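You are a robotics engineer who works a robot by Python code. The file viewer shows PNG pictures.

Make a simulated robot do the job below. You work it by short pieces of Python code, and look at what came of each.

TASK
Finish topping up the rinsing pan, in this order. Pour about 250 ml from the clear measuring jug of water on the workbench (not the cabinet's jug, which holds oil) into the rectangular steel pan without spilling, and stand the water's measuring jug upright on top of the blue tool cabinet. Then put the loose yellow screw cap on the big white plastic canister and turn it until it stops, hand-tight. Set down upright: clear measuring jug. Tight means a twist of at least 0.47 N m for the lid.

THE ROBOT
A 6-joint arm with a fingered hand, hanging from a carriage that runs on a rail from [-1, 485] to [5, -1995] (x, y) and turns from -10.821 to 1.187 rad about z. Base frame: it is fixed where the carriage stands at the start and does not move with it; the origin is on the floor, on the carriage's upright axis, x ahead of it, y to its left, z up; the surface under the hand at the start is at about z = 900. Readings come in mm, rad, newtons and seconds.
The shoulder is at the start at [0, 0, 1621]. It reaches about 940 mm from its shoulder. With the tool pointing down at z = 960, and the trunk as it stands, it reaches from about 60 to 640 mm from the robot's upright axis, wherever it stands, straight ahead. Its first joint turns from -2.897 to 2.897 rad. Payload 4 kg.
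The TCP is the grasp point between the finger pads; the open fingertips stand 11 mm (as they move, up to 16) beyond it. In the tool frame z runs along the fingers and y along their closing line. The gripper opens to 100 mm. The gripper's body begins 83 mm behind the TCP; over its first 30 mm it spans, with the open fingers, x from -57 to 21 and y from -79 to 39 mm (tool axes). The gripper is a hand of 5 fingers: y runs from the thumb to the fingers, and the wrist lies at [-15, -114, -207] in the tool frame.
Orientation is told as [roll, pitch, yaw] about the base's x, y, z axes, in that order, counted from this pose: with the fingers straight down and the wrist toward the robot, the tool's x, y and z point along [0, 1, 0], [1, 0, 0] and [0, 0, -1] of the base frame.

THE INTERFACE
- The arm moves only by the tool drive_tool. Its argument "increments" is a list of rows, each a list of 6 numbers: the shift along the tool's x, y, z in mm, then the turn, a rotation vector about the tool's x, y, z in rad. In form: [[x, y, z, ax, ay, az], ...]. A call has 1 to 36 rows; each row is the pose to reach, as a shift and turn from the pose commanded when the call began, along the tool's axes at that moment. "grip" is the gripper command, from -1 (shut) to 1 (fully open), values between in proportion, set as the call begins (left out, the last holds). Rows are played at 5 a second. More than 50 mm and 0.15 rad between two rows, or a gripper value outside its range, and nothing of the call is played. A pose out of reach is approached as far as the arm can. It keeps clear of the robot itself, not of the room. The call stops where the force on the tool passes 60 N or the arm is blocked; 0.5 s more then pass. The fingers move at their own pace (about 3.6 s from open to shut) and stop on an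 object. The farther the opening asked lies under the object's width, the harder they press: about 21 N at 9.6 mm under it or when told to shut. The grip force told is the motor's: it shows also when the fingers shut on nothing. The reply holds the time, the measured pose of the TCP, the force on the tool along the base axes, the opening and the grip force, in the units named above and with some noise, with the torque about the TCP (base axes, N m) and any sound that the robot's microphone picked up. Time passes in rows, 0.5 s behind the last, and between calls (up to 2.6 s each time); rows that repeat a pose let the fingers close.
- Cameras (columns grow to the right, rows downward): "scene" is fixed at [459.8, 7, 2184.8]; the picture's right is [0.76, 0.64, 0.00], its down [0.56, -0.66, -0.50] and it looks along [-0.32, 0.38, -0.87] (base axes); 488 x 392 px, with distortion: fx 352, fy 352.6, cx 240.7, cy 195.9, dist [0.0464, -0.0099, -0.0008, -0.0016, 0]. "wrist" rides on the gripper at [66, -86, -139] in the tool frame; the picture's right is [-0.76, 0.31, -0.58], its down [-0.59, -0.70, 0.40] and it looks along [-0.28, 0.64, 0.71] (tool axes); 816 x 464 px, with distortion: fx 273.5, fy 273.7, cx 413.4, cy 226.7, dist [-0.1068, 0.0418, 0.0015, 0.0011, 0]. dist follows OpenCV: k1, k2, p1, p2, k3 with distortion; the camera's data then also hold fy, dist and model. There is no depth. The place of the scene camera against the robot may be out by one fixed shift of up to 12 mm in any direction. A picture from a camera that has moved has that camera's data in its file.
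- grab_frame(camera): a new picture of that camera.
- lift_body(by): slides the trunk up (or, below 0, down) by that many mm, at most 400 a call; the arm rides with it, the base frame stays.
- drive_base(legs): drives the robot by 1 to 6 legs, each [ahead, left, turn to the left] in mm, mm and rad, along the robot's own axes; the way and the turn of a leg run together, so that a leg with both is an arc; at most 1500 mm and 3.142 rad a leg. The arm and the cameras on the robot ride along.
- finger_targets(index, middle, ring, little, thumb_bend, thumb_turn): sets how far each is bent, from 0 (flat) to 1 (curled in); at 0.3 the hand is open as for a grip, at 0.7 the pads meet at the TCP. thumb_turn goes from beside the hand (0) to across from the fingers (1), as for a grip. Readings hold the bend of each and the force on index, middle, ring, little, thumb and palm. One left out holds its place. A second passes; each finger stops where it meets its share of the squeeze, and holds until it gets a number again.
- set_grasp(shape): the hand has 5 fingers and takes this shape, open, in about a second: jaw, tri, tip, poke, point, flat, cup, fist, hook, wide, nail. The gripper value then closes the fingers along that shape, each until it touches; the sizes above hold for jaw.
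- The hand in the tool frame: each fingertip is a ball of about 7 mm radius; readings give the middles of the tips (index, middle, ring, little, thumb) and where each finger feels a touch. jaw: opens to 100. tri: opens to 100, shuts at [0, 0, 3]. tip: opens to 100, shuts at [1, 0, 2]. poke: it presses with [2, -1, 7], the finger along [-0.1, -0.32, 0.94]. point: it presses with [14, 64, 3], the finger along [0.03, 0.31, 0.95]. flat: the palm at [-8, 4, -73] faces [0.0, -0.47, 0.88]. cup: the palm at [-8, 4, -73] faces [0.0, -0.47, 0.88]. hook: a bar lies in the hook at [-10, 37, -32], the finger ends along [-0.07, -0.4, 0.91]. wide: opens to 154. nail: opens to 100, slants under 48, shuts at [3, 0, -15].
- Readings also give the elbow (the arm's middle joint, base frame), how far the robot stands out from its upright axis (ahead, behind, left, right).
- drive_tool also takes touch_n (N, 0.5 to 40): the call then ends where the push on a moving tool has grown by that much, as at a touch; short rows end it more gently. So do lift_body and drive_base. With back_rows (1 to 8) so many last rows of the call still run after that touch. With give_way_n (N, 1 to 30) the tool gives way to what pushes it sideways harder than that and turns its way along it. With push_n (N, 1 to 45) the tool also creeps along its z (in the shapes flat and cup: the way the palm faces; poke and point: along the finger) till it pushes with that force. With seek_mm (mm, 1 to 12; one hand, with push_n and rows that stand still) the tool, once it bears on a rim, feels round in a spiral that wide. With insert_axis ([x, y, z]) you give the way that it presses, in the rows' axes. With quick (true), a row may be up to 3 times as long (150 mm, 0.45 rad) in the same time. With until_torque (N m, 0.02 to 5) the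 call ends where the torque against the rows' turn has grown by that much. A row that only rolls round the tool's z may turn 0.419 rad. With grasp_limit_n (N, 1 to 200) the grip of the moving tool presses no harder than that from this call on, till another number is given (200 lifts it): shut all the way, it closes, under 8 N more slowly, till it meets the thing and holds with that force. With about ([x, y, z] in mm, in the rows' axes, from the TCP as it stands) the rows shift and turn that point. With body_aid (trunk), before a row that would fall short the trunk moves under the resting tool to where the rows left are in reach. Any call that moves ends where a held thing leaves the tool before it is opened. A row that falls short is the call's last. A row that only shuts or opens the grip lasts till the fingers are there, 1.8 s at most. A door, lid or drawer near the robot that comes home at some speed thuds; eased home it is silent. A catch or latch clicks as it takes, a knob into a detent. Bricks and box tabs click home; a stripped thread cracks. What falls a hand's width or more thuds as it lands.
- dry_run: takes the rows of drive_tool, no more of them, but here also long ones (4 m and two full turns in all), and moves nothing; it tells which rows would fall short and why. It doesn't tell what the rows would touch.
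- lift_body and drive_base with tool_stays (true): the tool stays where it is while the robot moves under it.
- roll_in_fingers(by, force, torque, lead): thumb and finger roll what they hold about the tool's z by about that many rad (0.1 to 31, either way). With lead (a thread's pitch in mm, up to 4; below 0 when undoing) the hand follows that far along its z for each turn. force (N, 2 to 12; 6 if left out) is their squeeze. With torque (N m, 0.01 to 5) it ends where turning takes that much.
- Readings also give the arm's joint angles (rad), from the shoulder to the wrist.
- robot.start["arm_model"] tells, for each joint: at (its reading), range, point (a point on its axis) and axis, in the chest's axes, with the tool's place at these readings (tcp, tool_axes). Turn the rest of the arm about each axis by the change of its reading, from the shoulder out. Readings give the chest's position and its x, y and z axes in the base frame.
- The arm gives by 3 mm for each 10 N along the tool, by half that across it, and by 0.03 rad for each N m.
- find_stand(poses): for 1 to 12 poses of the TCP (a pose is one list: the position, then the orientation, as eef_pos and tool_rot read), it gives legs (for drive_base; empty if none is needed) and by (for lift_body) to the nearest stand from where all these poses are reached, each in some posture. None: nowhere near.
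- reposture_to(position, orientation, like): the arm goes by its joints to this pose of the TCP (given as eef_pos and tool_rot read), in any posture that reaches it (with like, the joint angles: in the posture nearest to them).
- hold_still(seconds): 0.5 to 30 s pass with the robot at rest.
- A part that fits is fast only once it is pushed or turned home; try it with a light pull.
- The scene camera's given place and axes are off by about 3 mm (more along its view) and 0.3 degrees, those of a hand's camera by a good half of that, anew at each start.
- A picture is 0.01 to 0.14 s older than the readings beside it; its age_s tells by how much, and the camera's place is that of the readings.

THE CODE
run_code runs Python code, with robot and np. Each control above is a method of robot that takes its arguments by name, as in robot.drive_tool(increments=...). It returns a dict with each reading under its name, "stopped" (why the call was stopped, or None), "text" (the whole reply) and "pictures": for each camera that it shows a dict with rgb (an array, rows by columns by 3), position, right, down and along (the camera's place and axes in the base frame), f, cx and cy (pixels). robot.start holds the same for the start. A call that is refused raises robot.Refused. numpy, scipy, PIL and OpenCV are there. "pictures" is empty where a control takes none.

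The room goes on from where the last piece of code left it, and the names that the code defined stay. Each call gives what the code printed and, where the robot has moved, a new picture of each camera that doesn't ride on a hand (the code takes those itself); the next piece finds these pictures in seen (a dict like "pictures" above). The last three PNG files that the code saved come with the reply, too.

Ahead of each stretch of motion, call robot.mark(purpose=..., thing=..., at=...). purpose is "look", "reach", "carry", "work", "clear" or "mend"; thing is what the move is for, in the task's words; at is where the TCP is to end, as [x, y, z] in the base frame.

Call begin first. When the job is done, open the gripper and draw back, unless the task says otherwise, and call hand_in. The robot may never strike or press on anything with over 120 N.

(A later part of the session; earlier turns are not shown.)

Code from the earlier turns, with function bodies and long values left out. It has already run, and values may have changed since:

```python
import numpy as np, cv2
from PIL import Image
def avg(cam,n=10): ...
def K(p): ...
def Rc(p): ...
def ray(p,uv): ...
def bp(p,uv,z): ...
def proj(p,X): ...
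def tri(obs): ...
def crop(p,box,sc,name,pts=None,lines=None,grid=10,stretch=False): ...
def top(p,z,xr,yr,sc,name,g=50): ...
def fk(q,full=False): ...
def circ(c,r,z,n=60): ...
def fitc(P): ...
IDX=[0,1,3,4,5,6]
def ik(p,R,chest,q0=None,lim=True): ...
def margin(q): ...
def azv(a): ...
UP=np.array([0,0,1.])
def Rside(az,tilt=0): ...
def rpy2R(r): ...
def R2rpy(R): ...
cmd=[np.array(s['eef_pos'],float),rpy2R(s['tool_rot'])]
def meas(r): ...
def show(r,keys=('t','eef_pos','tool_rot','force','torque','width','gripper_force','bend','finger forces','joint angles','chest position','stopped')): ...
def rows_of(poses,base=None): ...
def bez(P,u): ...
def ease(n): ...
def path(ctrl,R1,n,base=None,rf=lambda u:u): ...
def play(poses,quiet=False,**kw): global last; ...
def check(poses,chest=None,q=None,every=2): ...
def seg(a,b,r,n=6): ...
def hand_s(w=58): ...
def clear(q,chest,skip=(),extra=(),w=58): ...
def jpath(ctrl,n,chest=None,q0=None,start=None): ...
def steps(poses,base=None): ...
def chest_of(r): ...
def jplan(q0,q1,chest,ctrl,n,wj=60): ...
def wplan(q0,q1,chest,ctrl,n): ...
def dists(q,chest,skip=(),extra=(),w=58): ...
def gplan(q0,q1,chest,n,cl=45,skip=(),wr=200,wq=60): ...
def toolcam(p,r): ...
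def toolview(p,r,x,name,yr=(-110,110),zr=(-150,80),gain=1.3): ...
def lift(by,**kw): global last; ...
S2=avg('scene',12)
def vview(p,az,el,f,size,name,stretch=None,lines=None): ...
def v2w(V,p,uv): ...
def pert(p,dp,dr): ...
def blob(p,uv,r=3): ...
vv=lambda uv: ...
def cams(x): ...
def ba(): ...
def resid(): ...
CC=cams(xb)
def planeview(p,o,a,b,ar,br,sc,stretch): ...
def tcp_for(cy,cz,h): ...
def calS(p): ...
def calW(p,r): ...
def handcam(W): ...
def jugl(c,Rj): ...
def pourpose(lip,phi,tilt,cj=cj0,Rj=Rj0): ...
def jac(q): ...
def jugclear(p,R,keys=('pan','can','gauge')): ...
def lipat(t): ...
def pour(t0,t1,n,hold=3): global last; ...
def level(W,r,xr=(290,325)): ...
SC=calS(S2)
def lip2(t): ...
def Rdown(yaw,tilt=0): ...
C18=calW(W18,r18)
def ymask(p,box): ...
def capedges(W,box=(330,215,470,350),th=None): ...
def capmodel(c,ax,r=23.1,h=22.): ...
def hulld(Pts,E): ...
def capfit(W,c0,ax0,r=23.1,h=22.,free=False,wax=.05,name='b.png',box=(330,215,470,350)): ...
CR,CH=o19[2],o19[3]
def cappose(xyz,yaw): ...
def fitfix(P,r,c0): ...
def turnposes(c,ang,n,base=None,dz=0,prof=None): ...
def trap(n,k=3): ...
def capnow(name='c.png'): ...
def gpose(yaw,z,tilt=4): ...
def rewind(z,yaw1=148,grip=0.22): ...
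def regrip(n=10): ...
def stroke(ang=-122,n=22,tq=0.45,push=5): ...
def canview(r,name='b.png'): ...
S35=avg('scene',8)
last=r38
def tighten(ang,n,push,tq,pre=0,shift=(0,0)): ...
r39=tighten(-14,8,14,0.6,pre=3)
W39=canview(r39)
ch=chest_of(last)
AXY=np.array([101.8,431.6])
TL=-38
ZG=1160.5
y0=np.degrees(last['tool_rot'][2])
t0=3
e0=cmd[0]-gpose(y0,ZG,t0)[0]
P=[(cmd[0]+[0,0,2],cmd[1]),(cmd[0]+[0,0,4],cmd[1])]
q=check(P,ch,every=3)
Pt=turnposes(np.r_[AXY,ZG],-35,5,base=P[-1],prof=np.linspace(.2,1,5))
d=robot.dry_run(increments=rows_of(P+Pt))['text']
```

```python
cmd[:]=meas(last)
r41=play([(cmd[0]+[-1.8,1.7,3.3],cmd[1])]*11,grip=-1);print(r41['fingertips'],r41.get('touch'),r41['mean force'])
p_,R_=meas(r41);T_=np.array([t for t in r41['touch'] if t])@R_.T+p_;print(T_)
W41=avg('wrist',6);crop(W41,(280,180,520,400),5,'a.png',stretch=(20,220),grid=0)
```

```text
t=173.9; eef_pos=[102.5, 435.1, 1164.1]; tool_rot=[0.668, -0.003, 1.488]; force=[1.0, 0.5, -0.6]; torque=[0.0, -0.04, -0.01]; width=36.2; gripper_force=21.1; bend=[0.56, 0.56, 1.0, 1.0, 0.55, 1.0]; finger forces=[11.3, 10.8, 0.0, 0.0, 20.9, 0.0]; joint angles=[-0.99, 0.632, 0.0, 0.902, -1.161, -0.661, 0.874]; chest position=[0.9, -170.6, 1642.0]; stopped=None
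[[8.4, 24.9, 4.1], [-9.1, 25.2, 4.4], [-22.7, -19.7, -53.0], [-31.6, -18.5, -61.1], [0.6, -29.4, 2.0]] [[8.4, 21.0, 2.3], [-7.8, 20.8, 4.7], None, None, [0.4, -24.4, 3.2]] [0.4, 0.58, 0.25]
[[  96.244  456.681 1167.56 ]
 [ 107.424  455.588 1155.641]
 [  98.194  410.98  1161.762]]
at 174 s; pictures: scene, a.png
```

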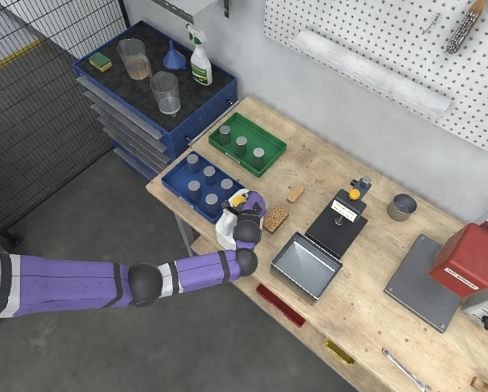

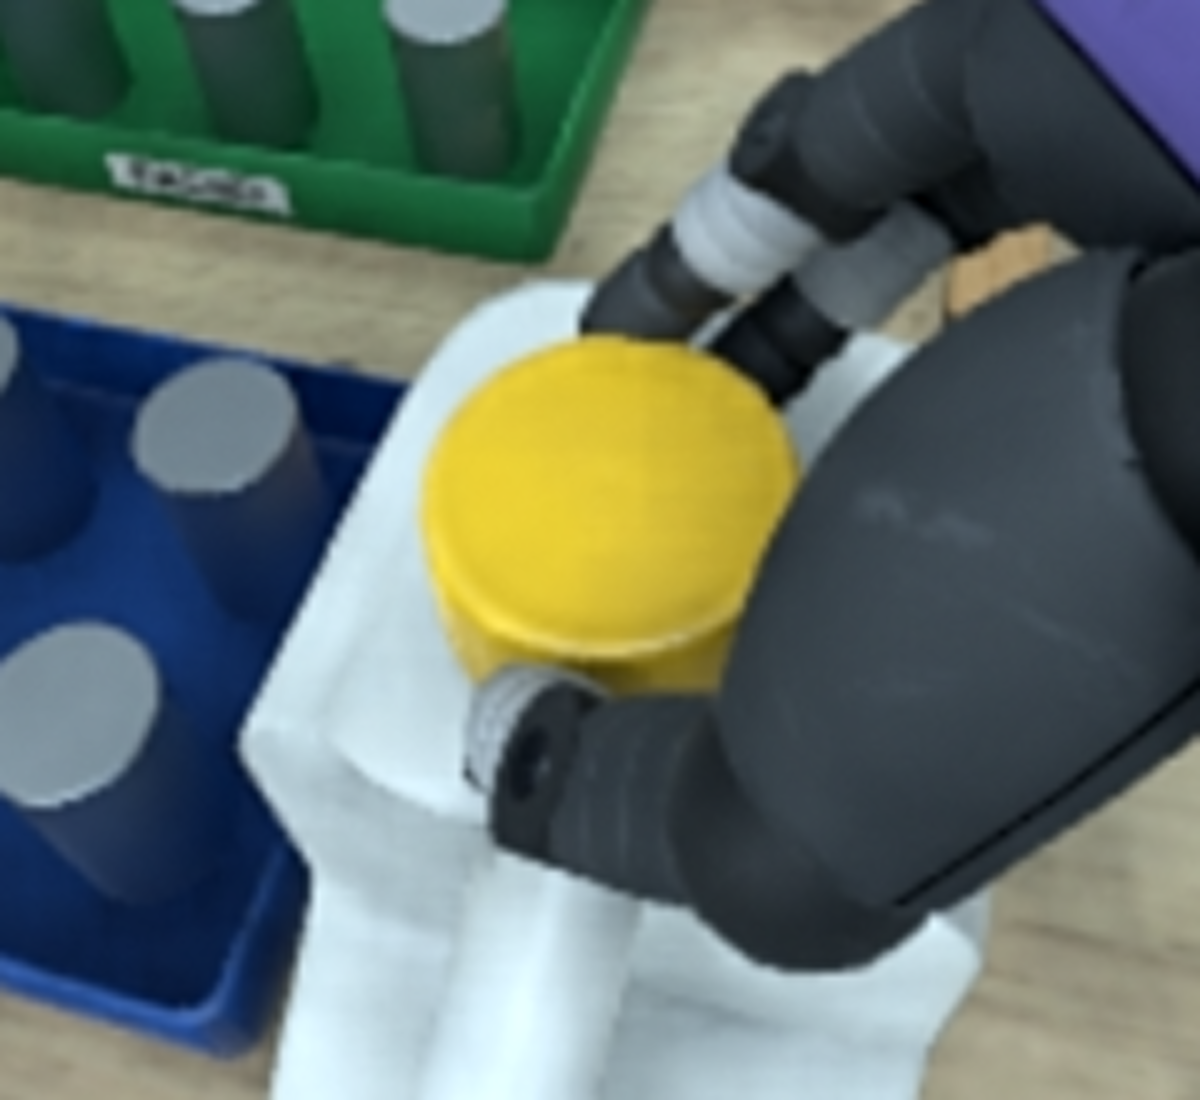

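```python
AXY=np.array([101.0,433.6])
r42=tighten(-12,6,14,0.62,pre=4)
W42=canview(r42)
crop(W42,(280,180,520,400),5,'a.png',stretch=(20,220),grid=0)
```

```text
t=177.1; eef_pos=[102.4, 436.8, 1164.0]; tool_rot=[0.671, -0.002, 1.296]; force=[-0.3, -1.4, 14.0]; torque=[-0.22, 0.03, 0.61]; width=37.6; gripper_force=20.7; bend=[0.56, 0.55, 1.0, 1.0, 0.58, 1.0]; finger forces=[13.2, 9.9, 0.0, 0.0, 25.9, 0.1]; joint angles=[-1.018, 0.483, 0.0, 1.164, -1.021, -0.716, 1.002]; chest position=[0.8, -170.3, 1642.0]; stopped=None
['fingertips: [[8.7, 25.0, 3.9], [-8.3, 26.1, 4.5], [-23.2, -18.8, -54.9], [-32.3, -17.2, -62.3], [-2.4, -29.9, 1.3]]', 'touch: [[9.7, 20.9, -0.4], [-7.8, 20.8, 3.6], -, -, [-0.3, -24.8, 2.5]]', "joints allow a turn about the tool's z of: [1.92, -0.524]"]
axis torque 0.609
at 177 s; pictures: scene, b.png, a.png
```

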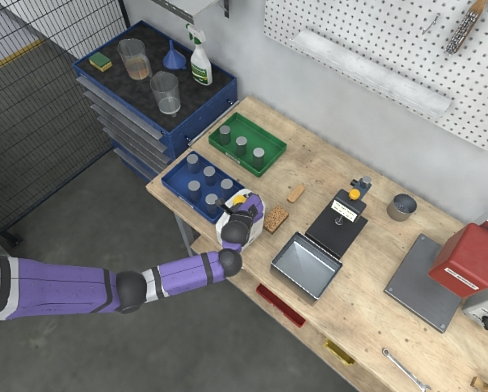

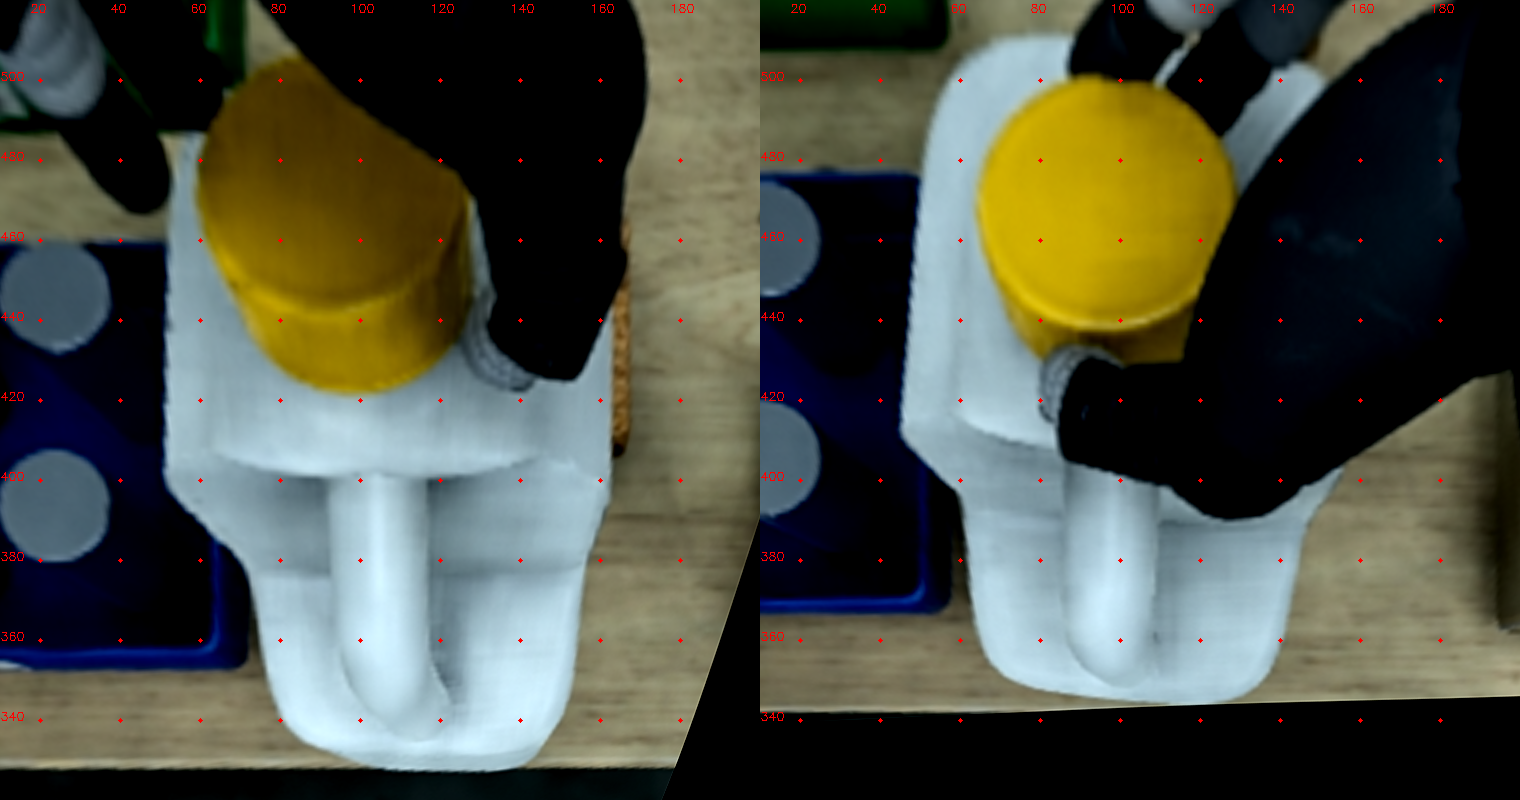

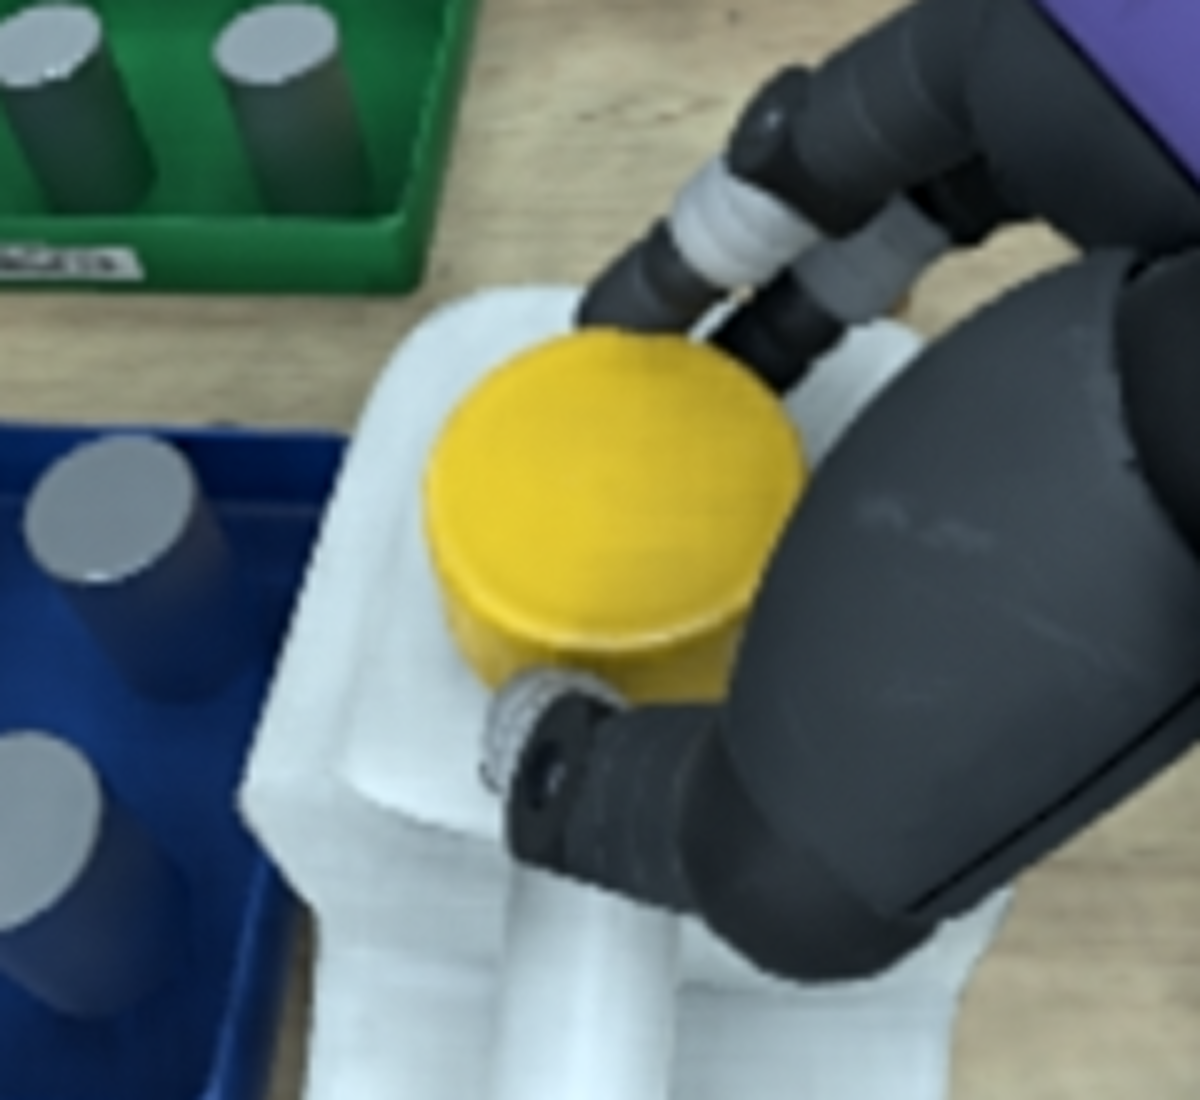

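```python
r43=tighten(-5,3,19,0.2,pre=2)
W43=canview(r43)
```

```text
t=178.6; eef_pos=[104.7, 438.0, 1161.3]; tool_rot=[0.673, -0.009, 1.208]; force=[-1.3, -2.9, 20.3]; torque=[-0.25, 0.08, 0.56]; width=38.0; gripper_force=20.6; bend=[0.56, 0.56, 1.0, 1.0, 0.55, 1.0]; finger forces=[13.2, 9.9, 0.0, 0.0, 26.9, 0.0]; joint angles=[-1.038, 0.424, 0.0, 1.251, -0.927, -0.737, 1.023]; chest position=[2.1, -170.3, 1641.6]; stopped=None
['fingertips: [[9.5, 24.2, 3.9], [-8.4, 25.6, 3.9], [-23.2, -18.8, -54.9], [-32.3, -17.2, -62.3], [0.2, -30.6, 2.1]]', 'touch: [[9.3, 22.0, -1.8], [-6.5, 21.3, 3.9], -, -, [0.9, -26.5, 3.8]]', "joints allow a turn about the tool's z of: [1.92, -0.698]"]
axis torque 0.55499
at 179 s; pictures: scene, b.png
```

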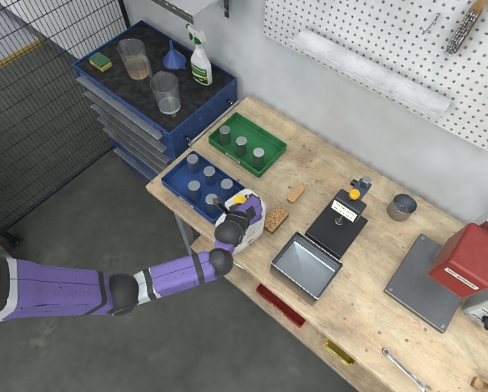

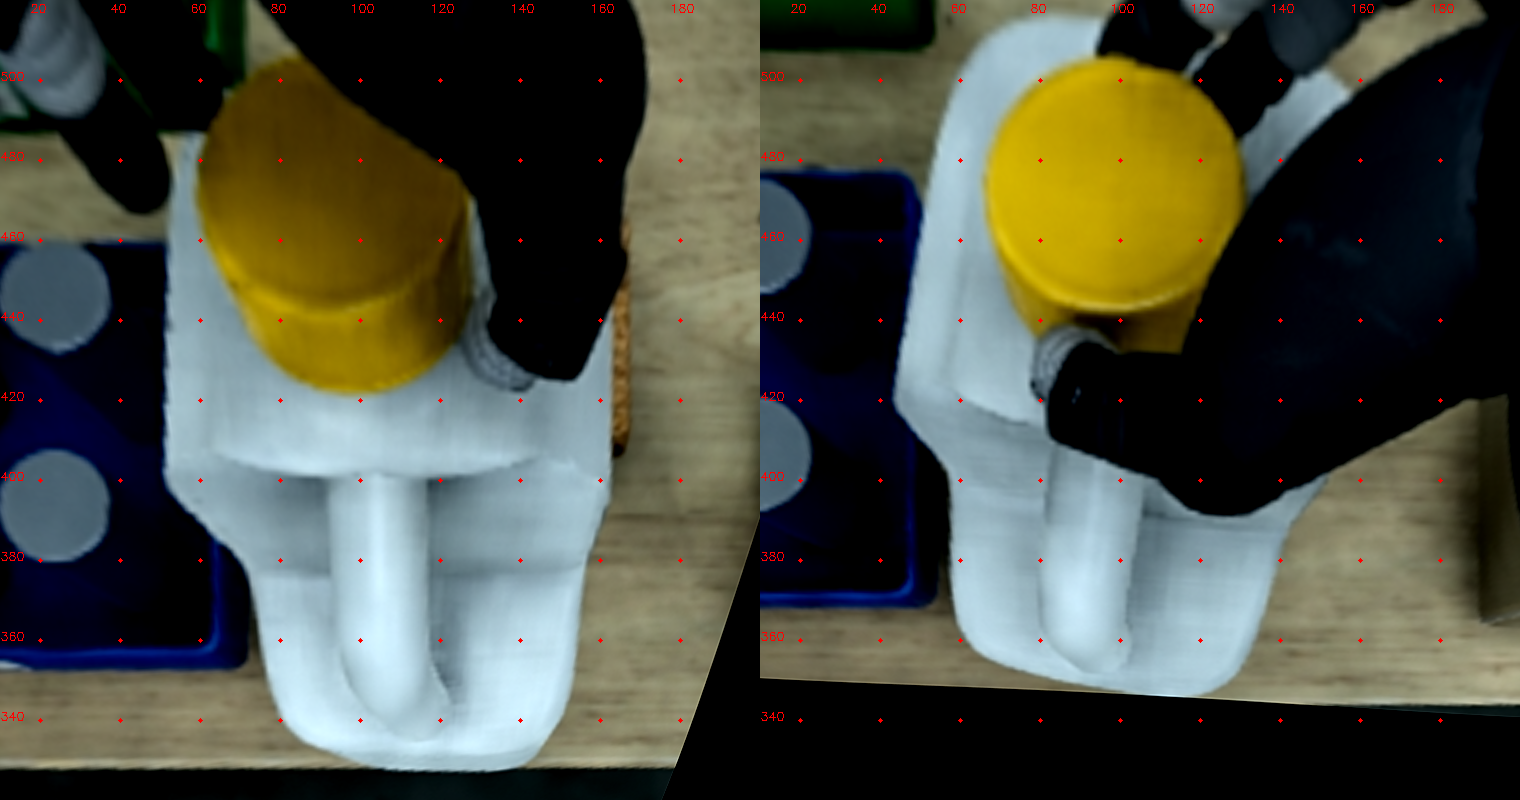

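```python
cmd[:]=meas(last)
pe=cmd[0]+[85,-75,105]
robot.mark(purpose='clear',thing='yellow screw cap on the big white plastic canister',at=[float(a) for a in pe])
P=[(cmd[0]+[0,0,z],cmd[1]) for z in(2,4.5,7,7)]
Re=Rdown(52,-48)
P+=path([cmd[0]+[10,0,75],pe],Re,10,base=P[-1],rf=lambda u:u**1.5)
q=check(P,chest_of(last),every=3)
d=robot.dry_run(increments=rows_of(P))['text'];print(d)
if d.startswith('every'):
    r44=play(P,grip=1)
    W44=avg('wrist',8);S44=avg('scene',12)
    crop(W44,(0,0,816,464),2,'a.png',grid=0)
    crop(S44,(40,0,488,392),3,'b.png',grid=0)
    df=np.abs(S44['f32']*S2['f32'][:150,300:].mean()/S44['f32'][:150,300:].mean()-S2['f32']).max(2)
    Image.fromarray(cv2.resize(np.clip(df*4,0,255).astype(np.uint8),None,fx=2.5,fy=2.5)).save('c.png')
```

```text
0 [ 105.  438. 1163.] [-1.04  0.42  1.26 -0.93 -0.74  1.03] err 0.0 elbow [  97.   -9. 1320.] wrist [ 195.  280. 1315.]
3 [ 105.  438. 1168.] [-1.04  0.42  1.27 -0.94 -0.75  1.05] err 0.0 elbow [  98.   -9. 1320.] wrist [ 195.  280. 1320.]
6 [ 112.  435. 1195.] [-1.01  0.43  1.35 -1.01 -0.78  1.15] err 0.0 elbow [ 101.  -10. 1320.] wrist [ 200.  273. 1344.]
9 [ 146.  406. 1241.] [-0.91  0.38  1.56 -1.15 -0.81  1.41] err 0.0 elbow [ 108.  -33. 1312.] wrist [ 221.  229. 1379.]
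12 [ 186.  367. 1265.] [-0.78  0.33  1.71 -1.25 -0.79  1.6 ] err 0.0 elbow [ 112.  -60. 1303.] wrist [ 246.  177. 1393.]
13 [ 190.  363. 1266.] [-0.77  0.32  1.72 -1.26 -0.79  1.61] err 0.0 elbow [ 113.  -63. 1303.] wrist [ 248.  172. 1394.]
every row is in reach
fingertips at the last pose, as now bent (base frame): [[195.0, 385.0, 1262.0], [204.0, 377.0, 1249.0], [218.0, 309.0, 1278.0], [228.0, 304.0, 1276.0], [166.0, 337.0, 1257.0]]
t=181.7; eef_pos=[187.1, 359.0, 1258.1]; tool_rot=[0.832, 0.005, 0.891]; force=[0.0, -0.7, -0.1]; torque=[0.03, 0.02, 0.03]; width=98.2; gripper_force=0.2; bend=[0.3, 0.3, 0.93, 0.96, 0.26, 0.98]; finger forces=[0.1, 0.0, 0.1, 0.1, 0.0, 0.1]; joint angles=[-0.777, 0.3, 0.0, 1.728, -1.227, -0.801, 1.592]; chest position=[1.4, -170.8, 1641.5]; stopped=None
at 182 s; pictures: scene, a.png, b.png, c.png
```

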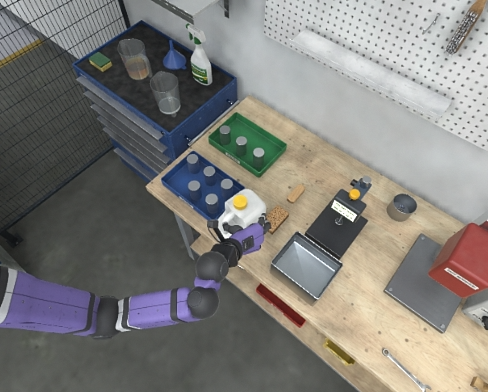

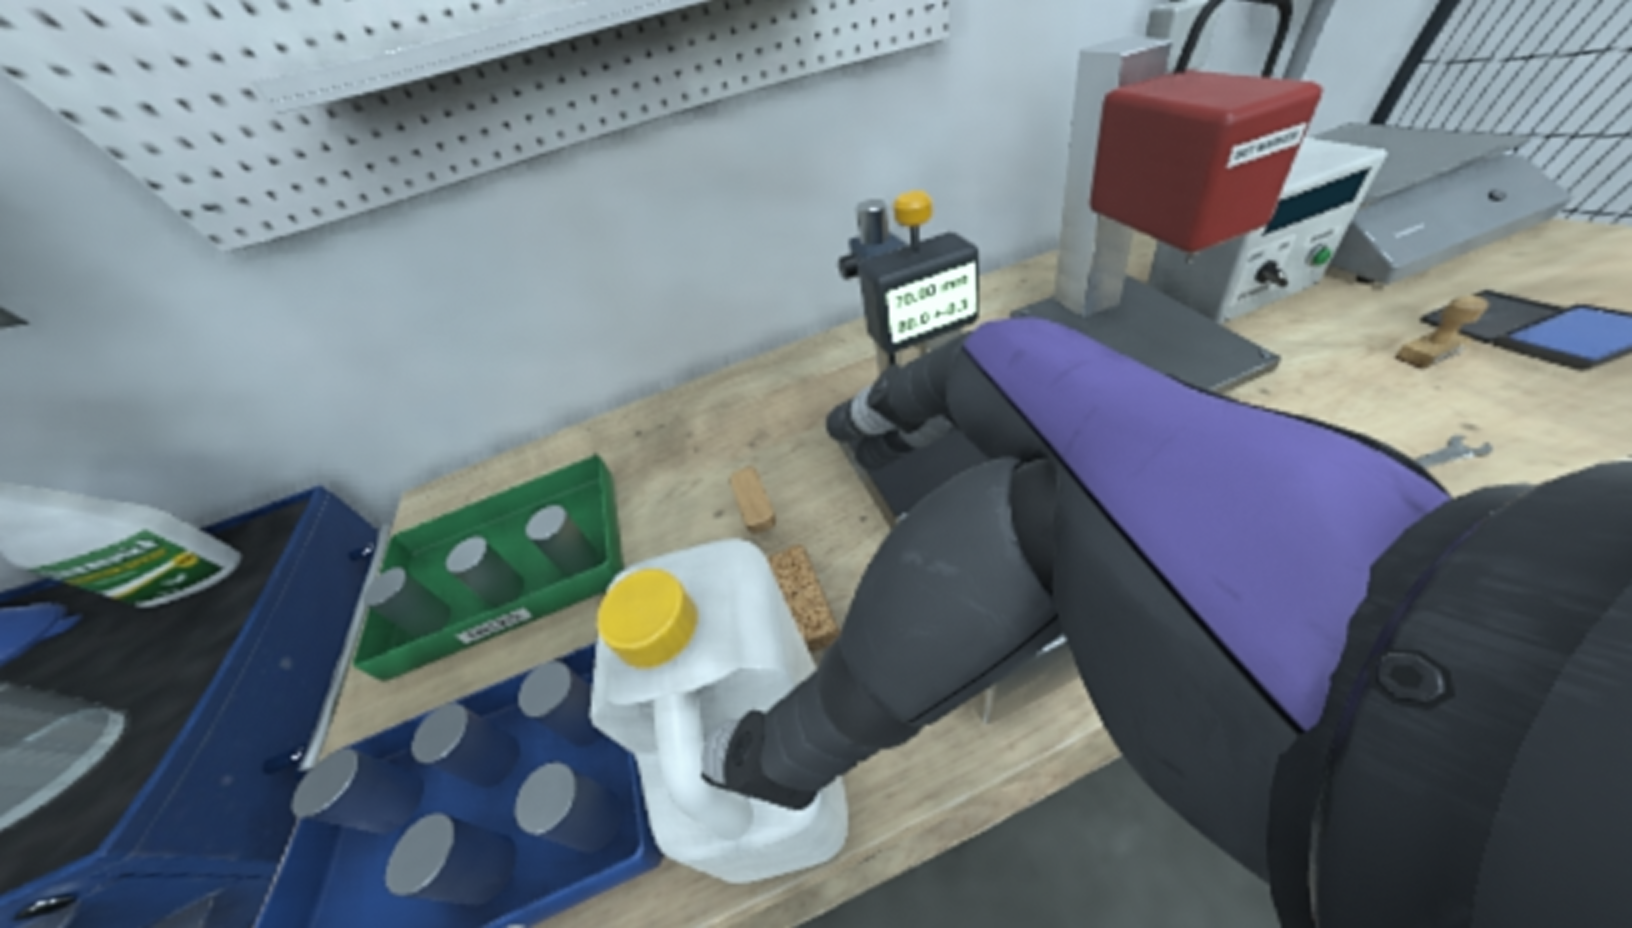

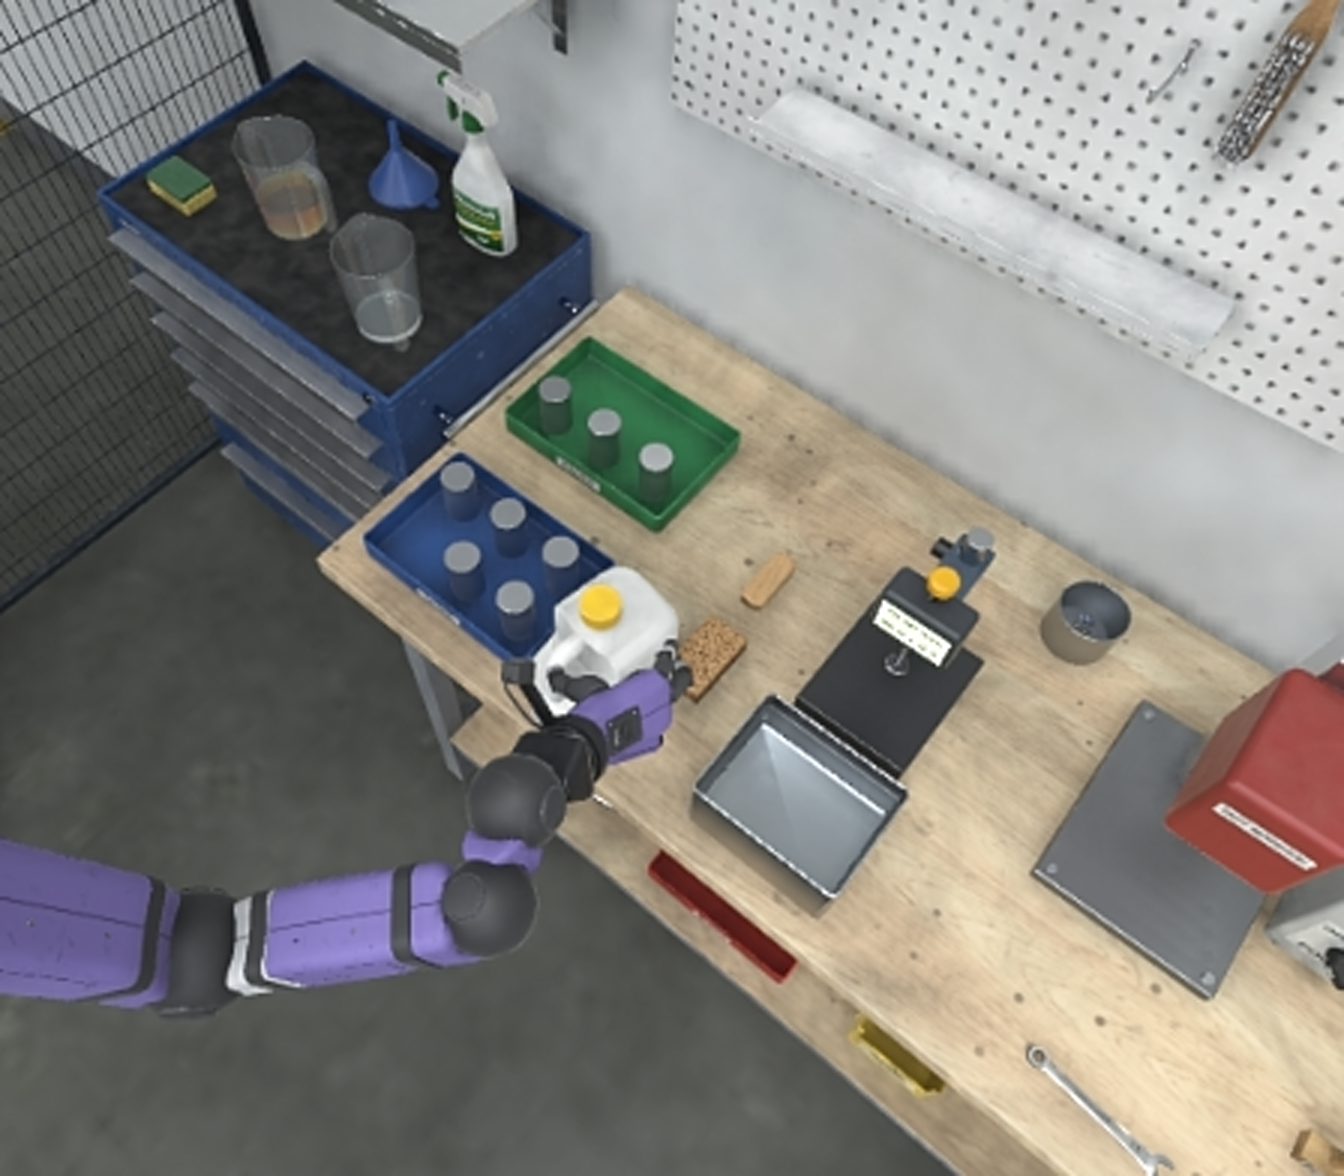

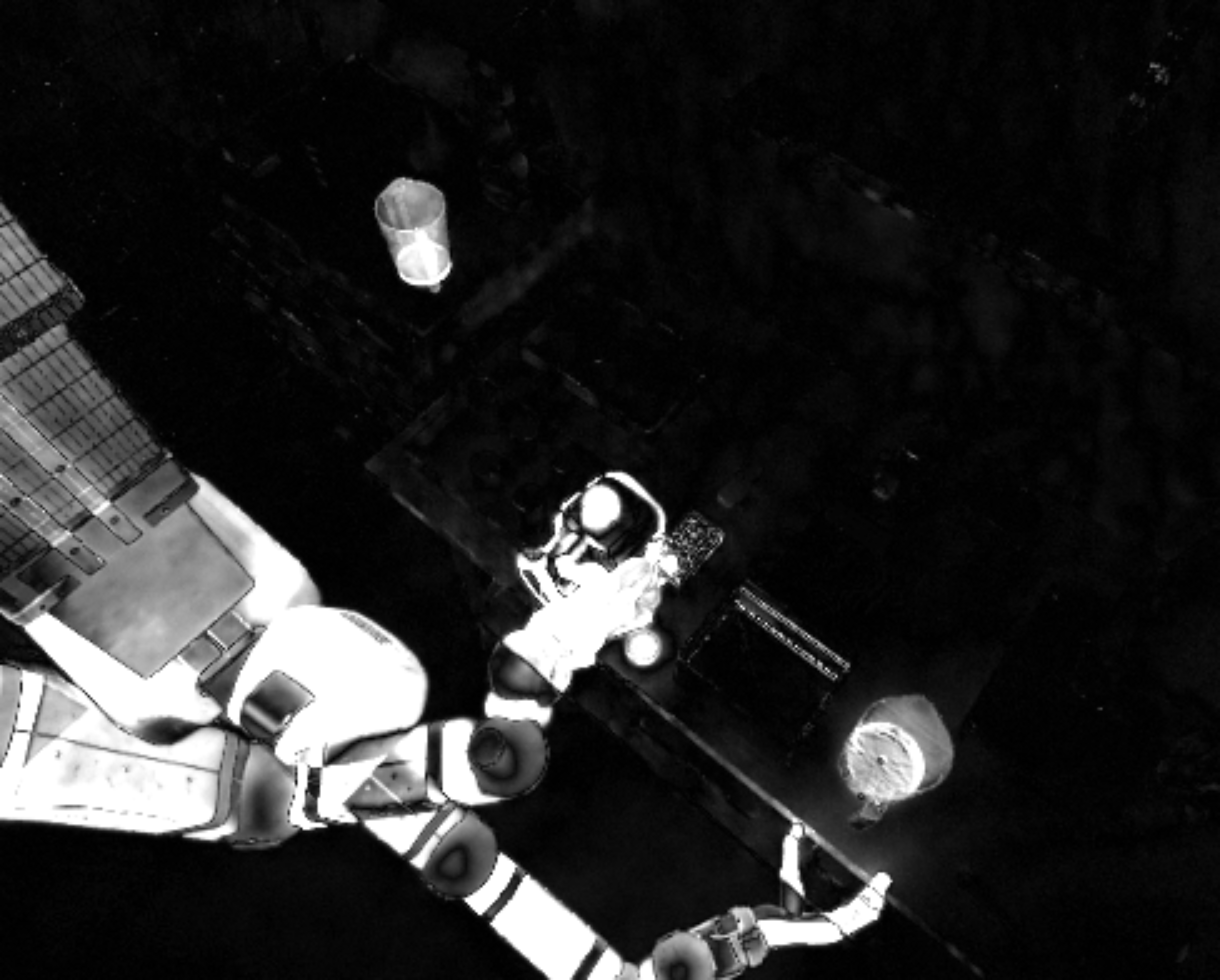

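```python
S_=S35
a=S2['f32'][206:232,266:287].mean(2).astype(np.float32);b=S_['f32'][206:232,266:287].mean(2).astype(np.float32)
cc,M=cv2.findTransformECC(a,b,np.eye(2,3,dtype=np.float32),cv2.MOTION_TRANSLATION,(3,100,1e-6),None,1)
print(cc,M[:,2],'cork shift mm',bp(SC,np.array([276,219])+M[:,2],925)-bp(SC,(276,219),925))
print('cap top',tri([(calS(S44),(239.7,200.6)),(calW(W44,r44),(321,304.5))]))
```

```text
0.8023073232344627 [ 0.424 -0.373] cork shift mm [0.299 2.397 0.   ]
cap top (array([  99.304,  437.589, 1165.829]), [0.3122814931646361, 0.3122814931646495])
at 182 s; pictures: none, as the robot has not moved
```

Request:
hand_in()

```text
Handed in.
```

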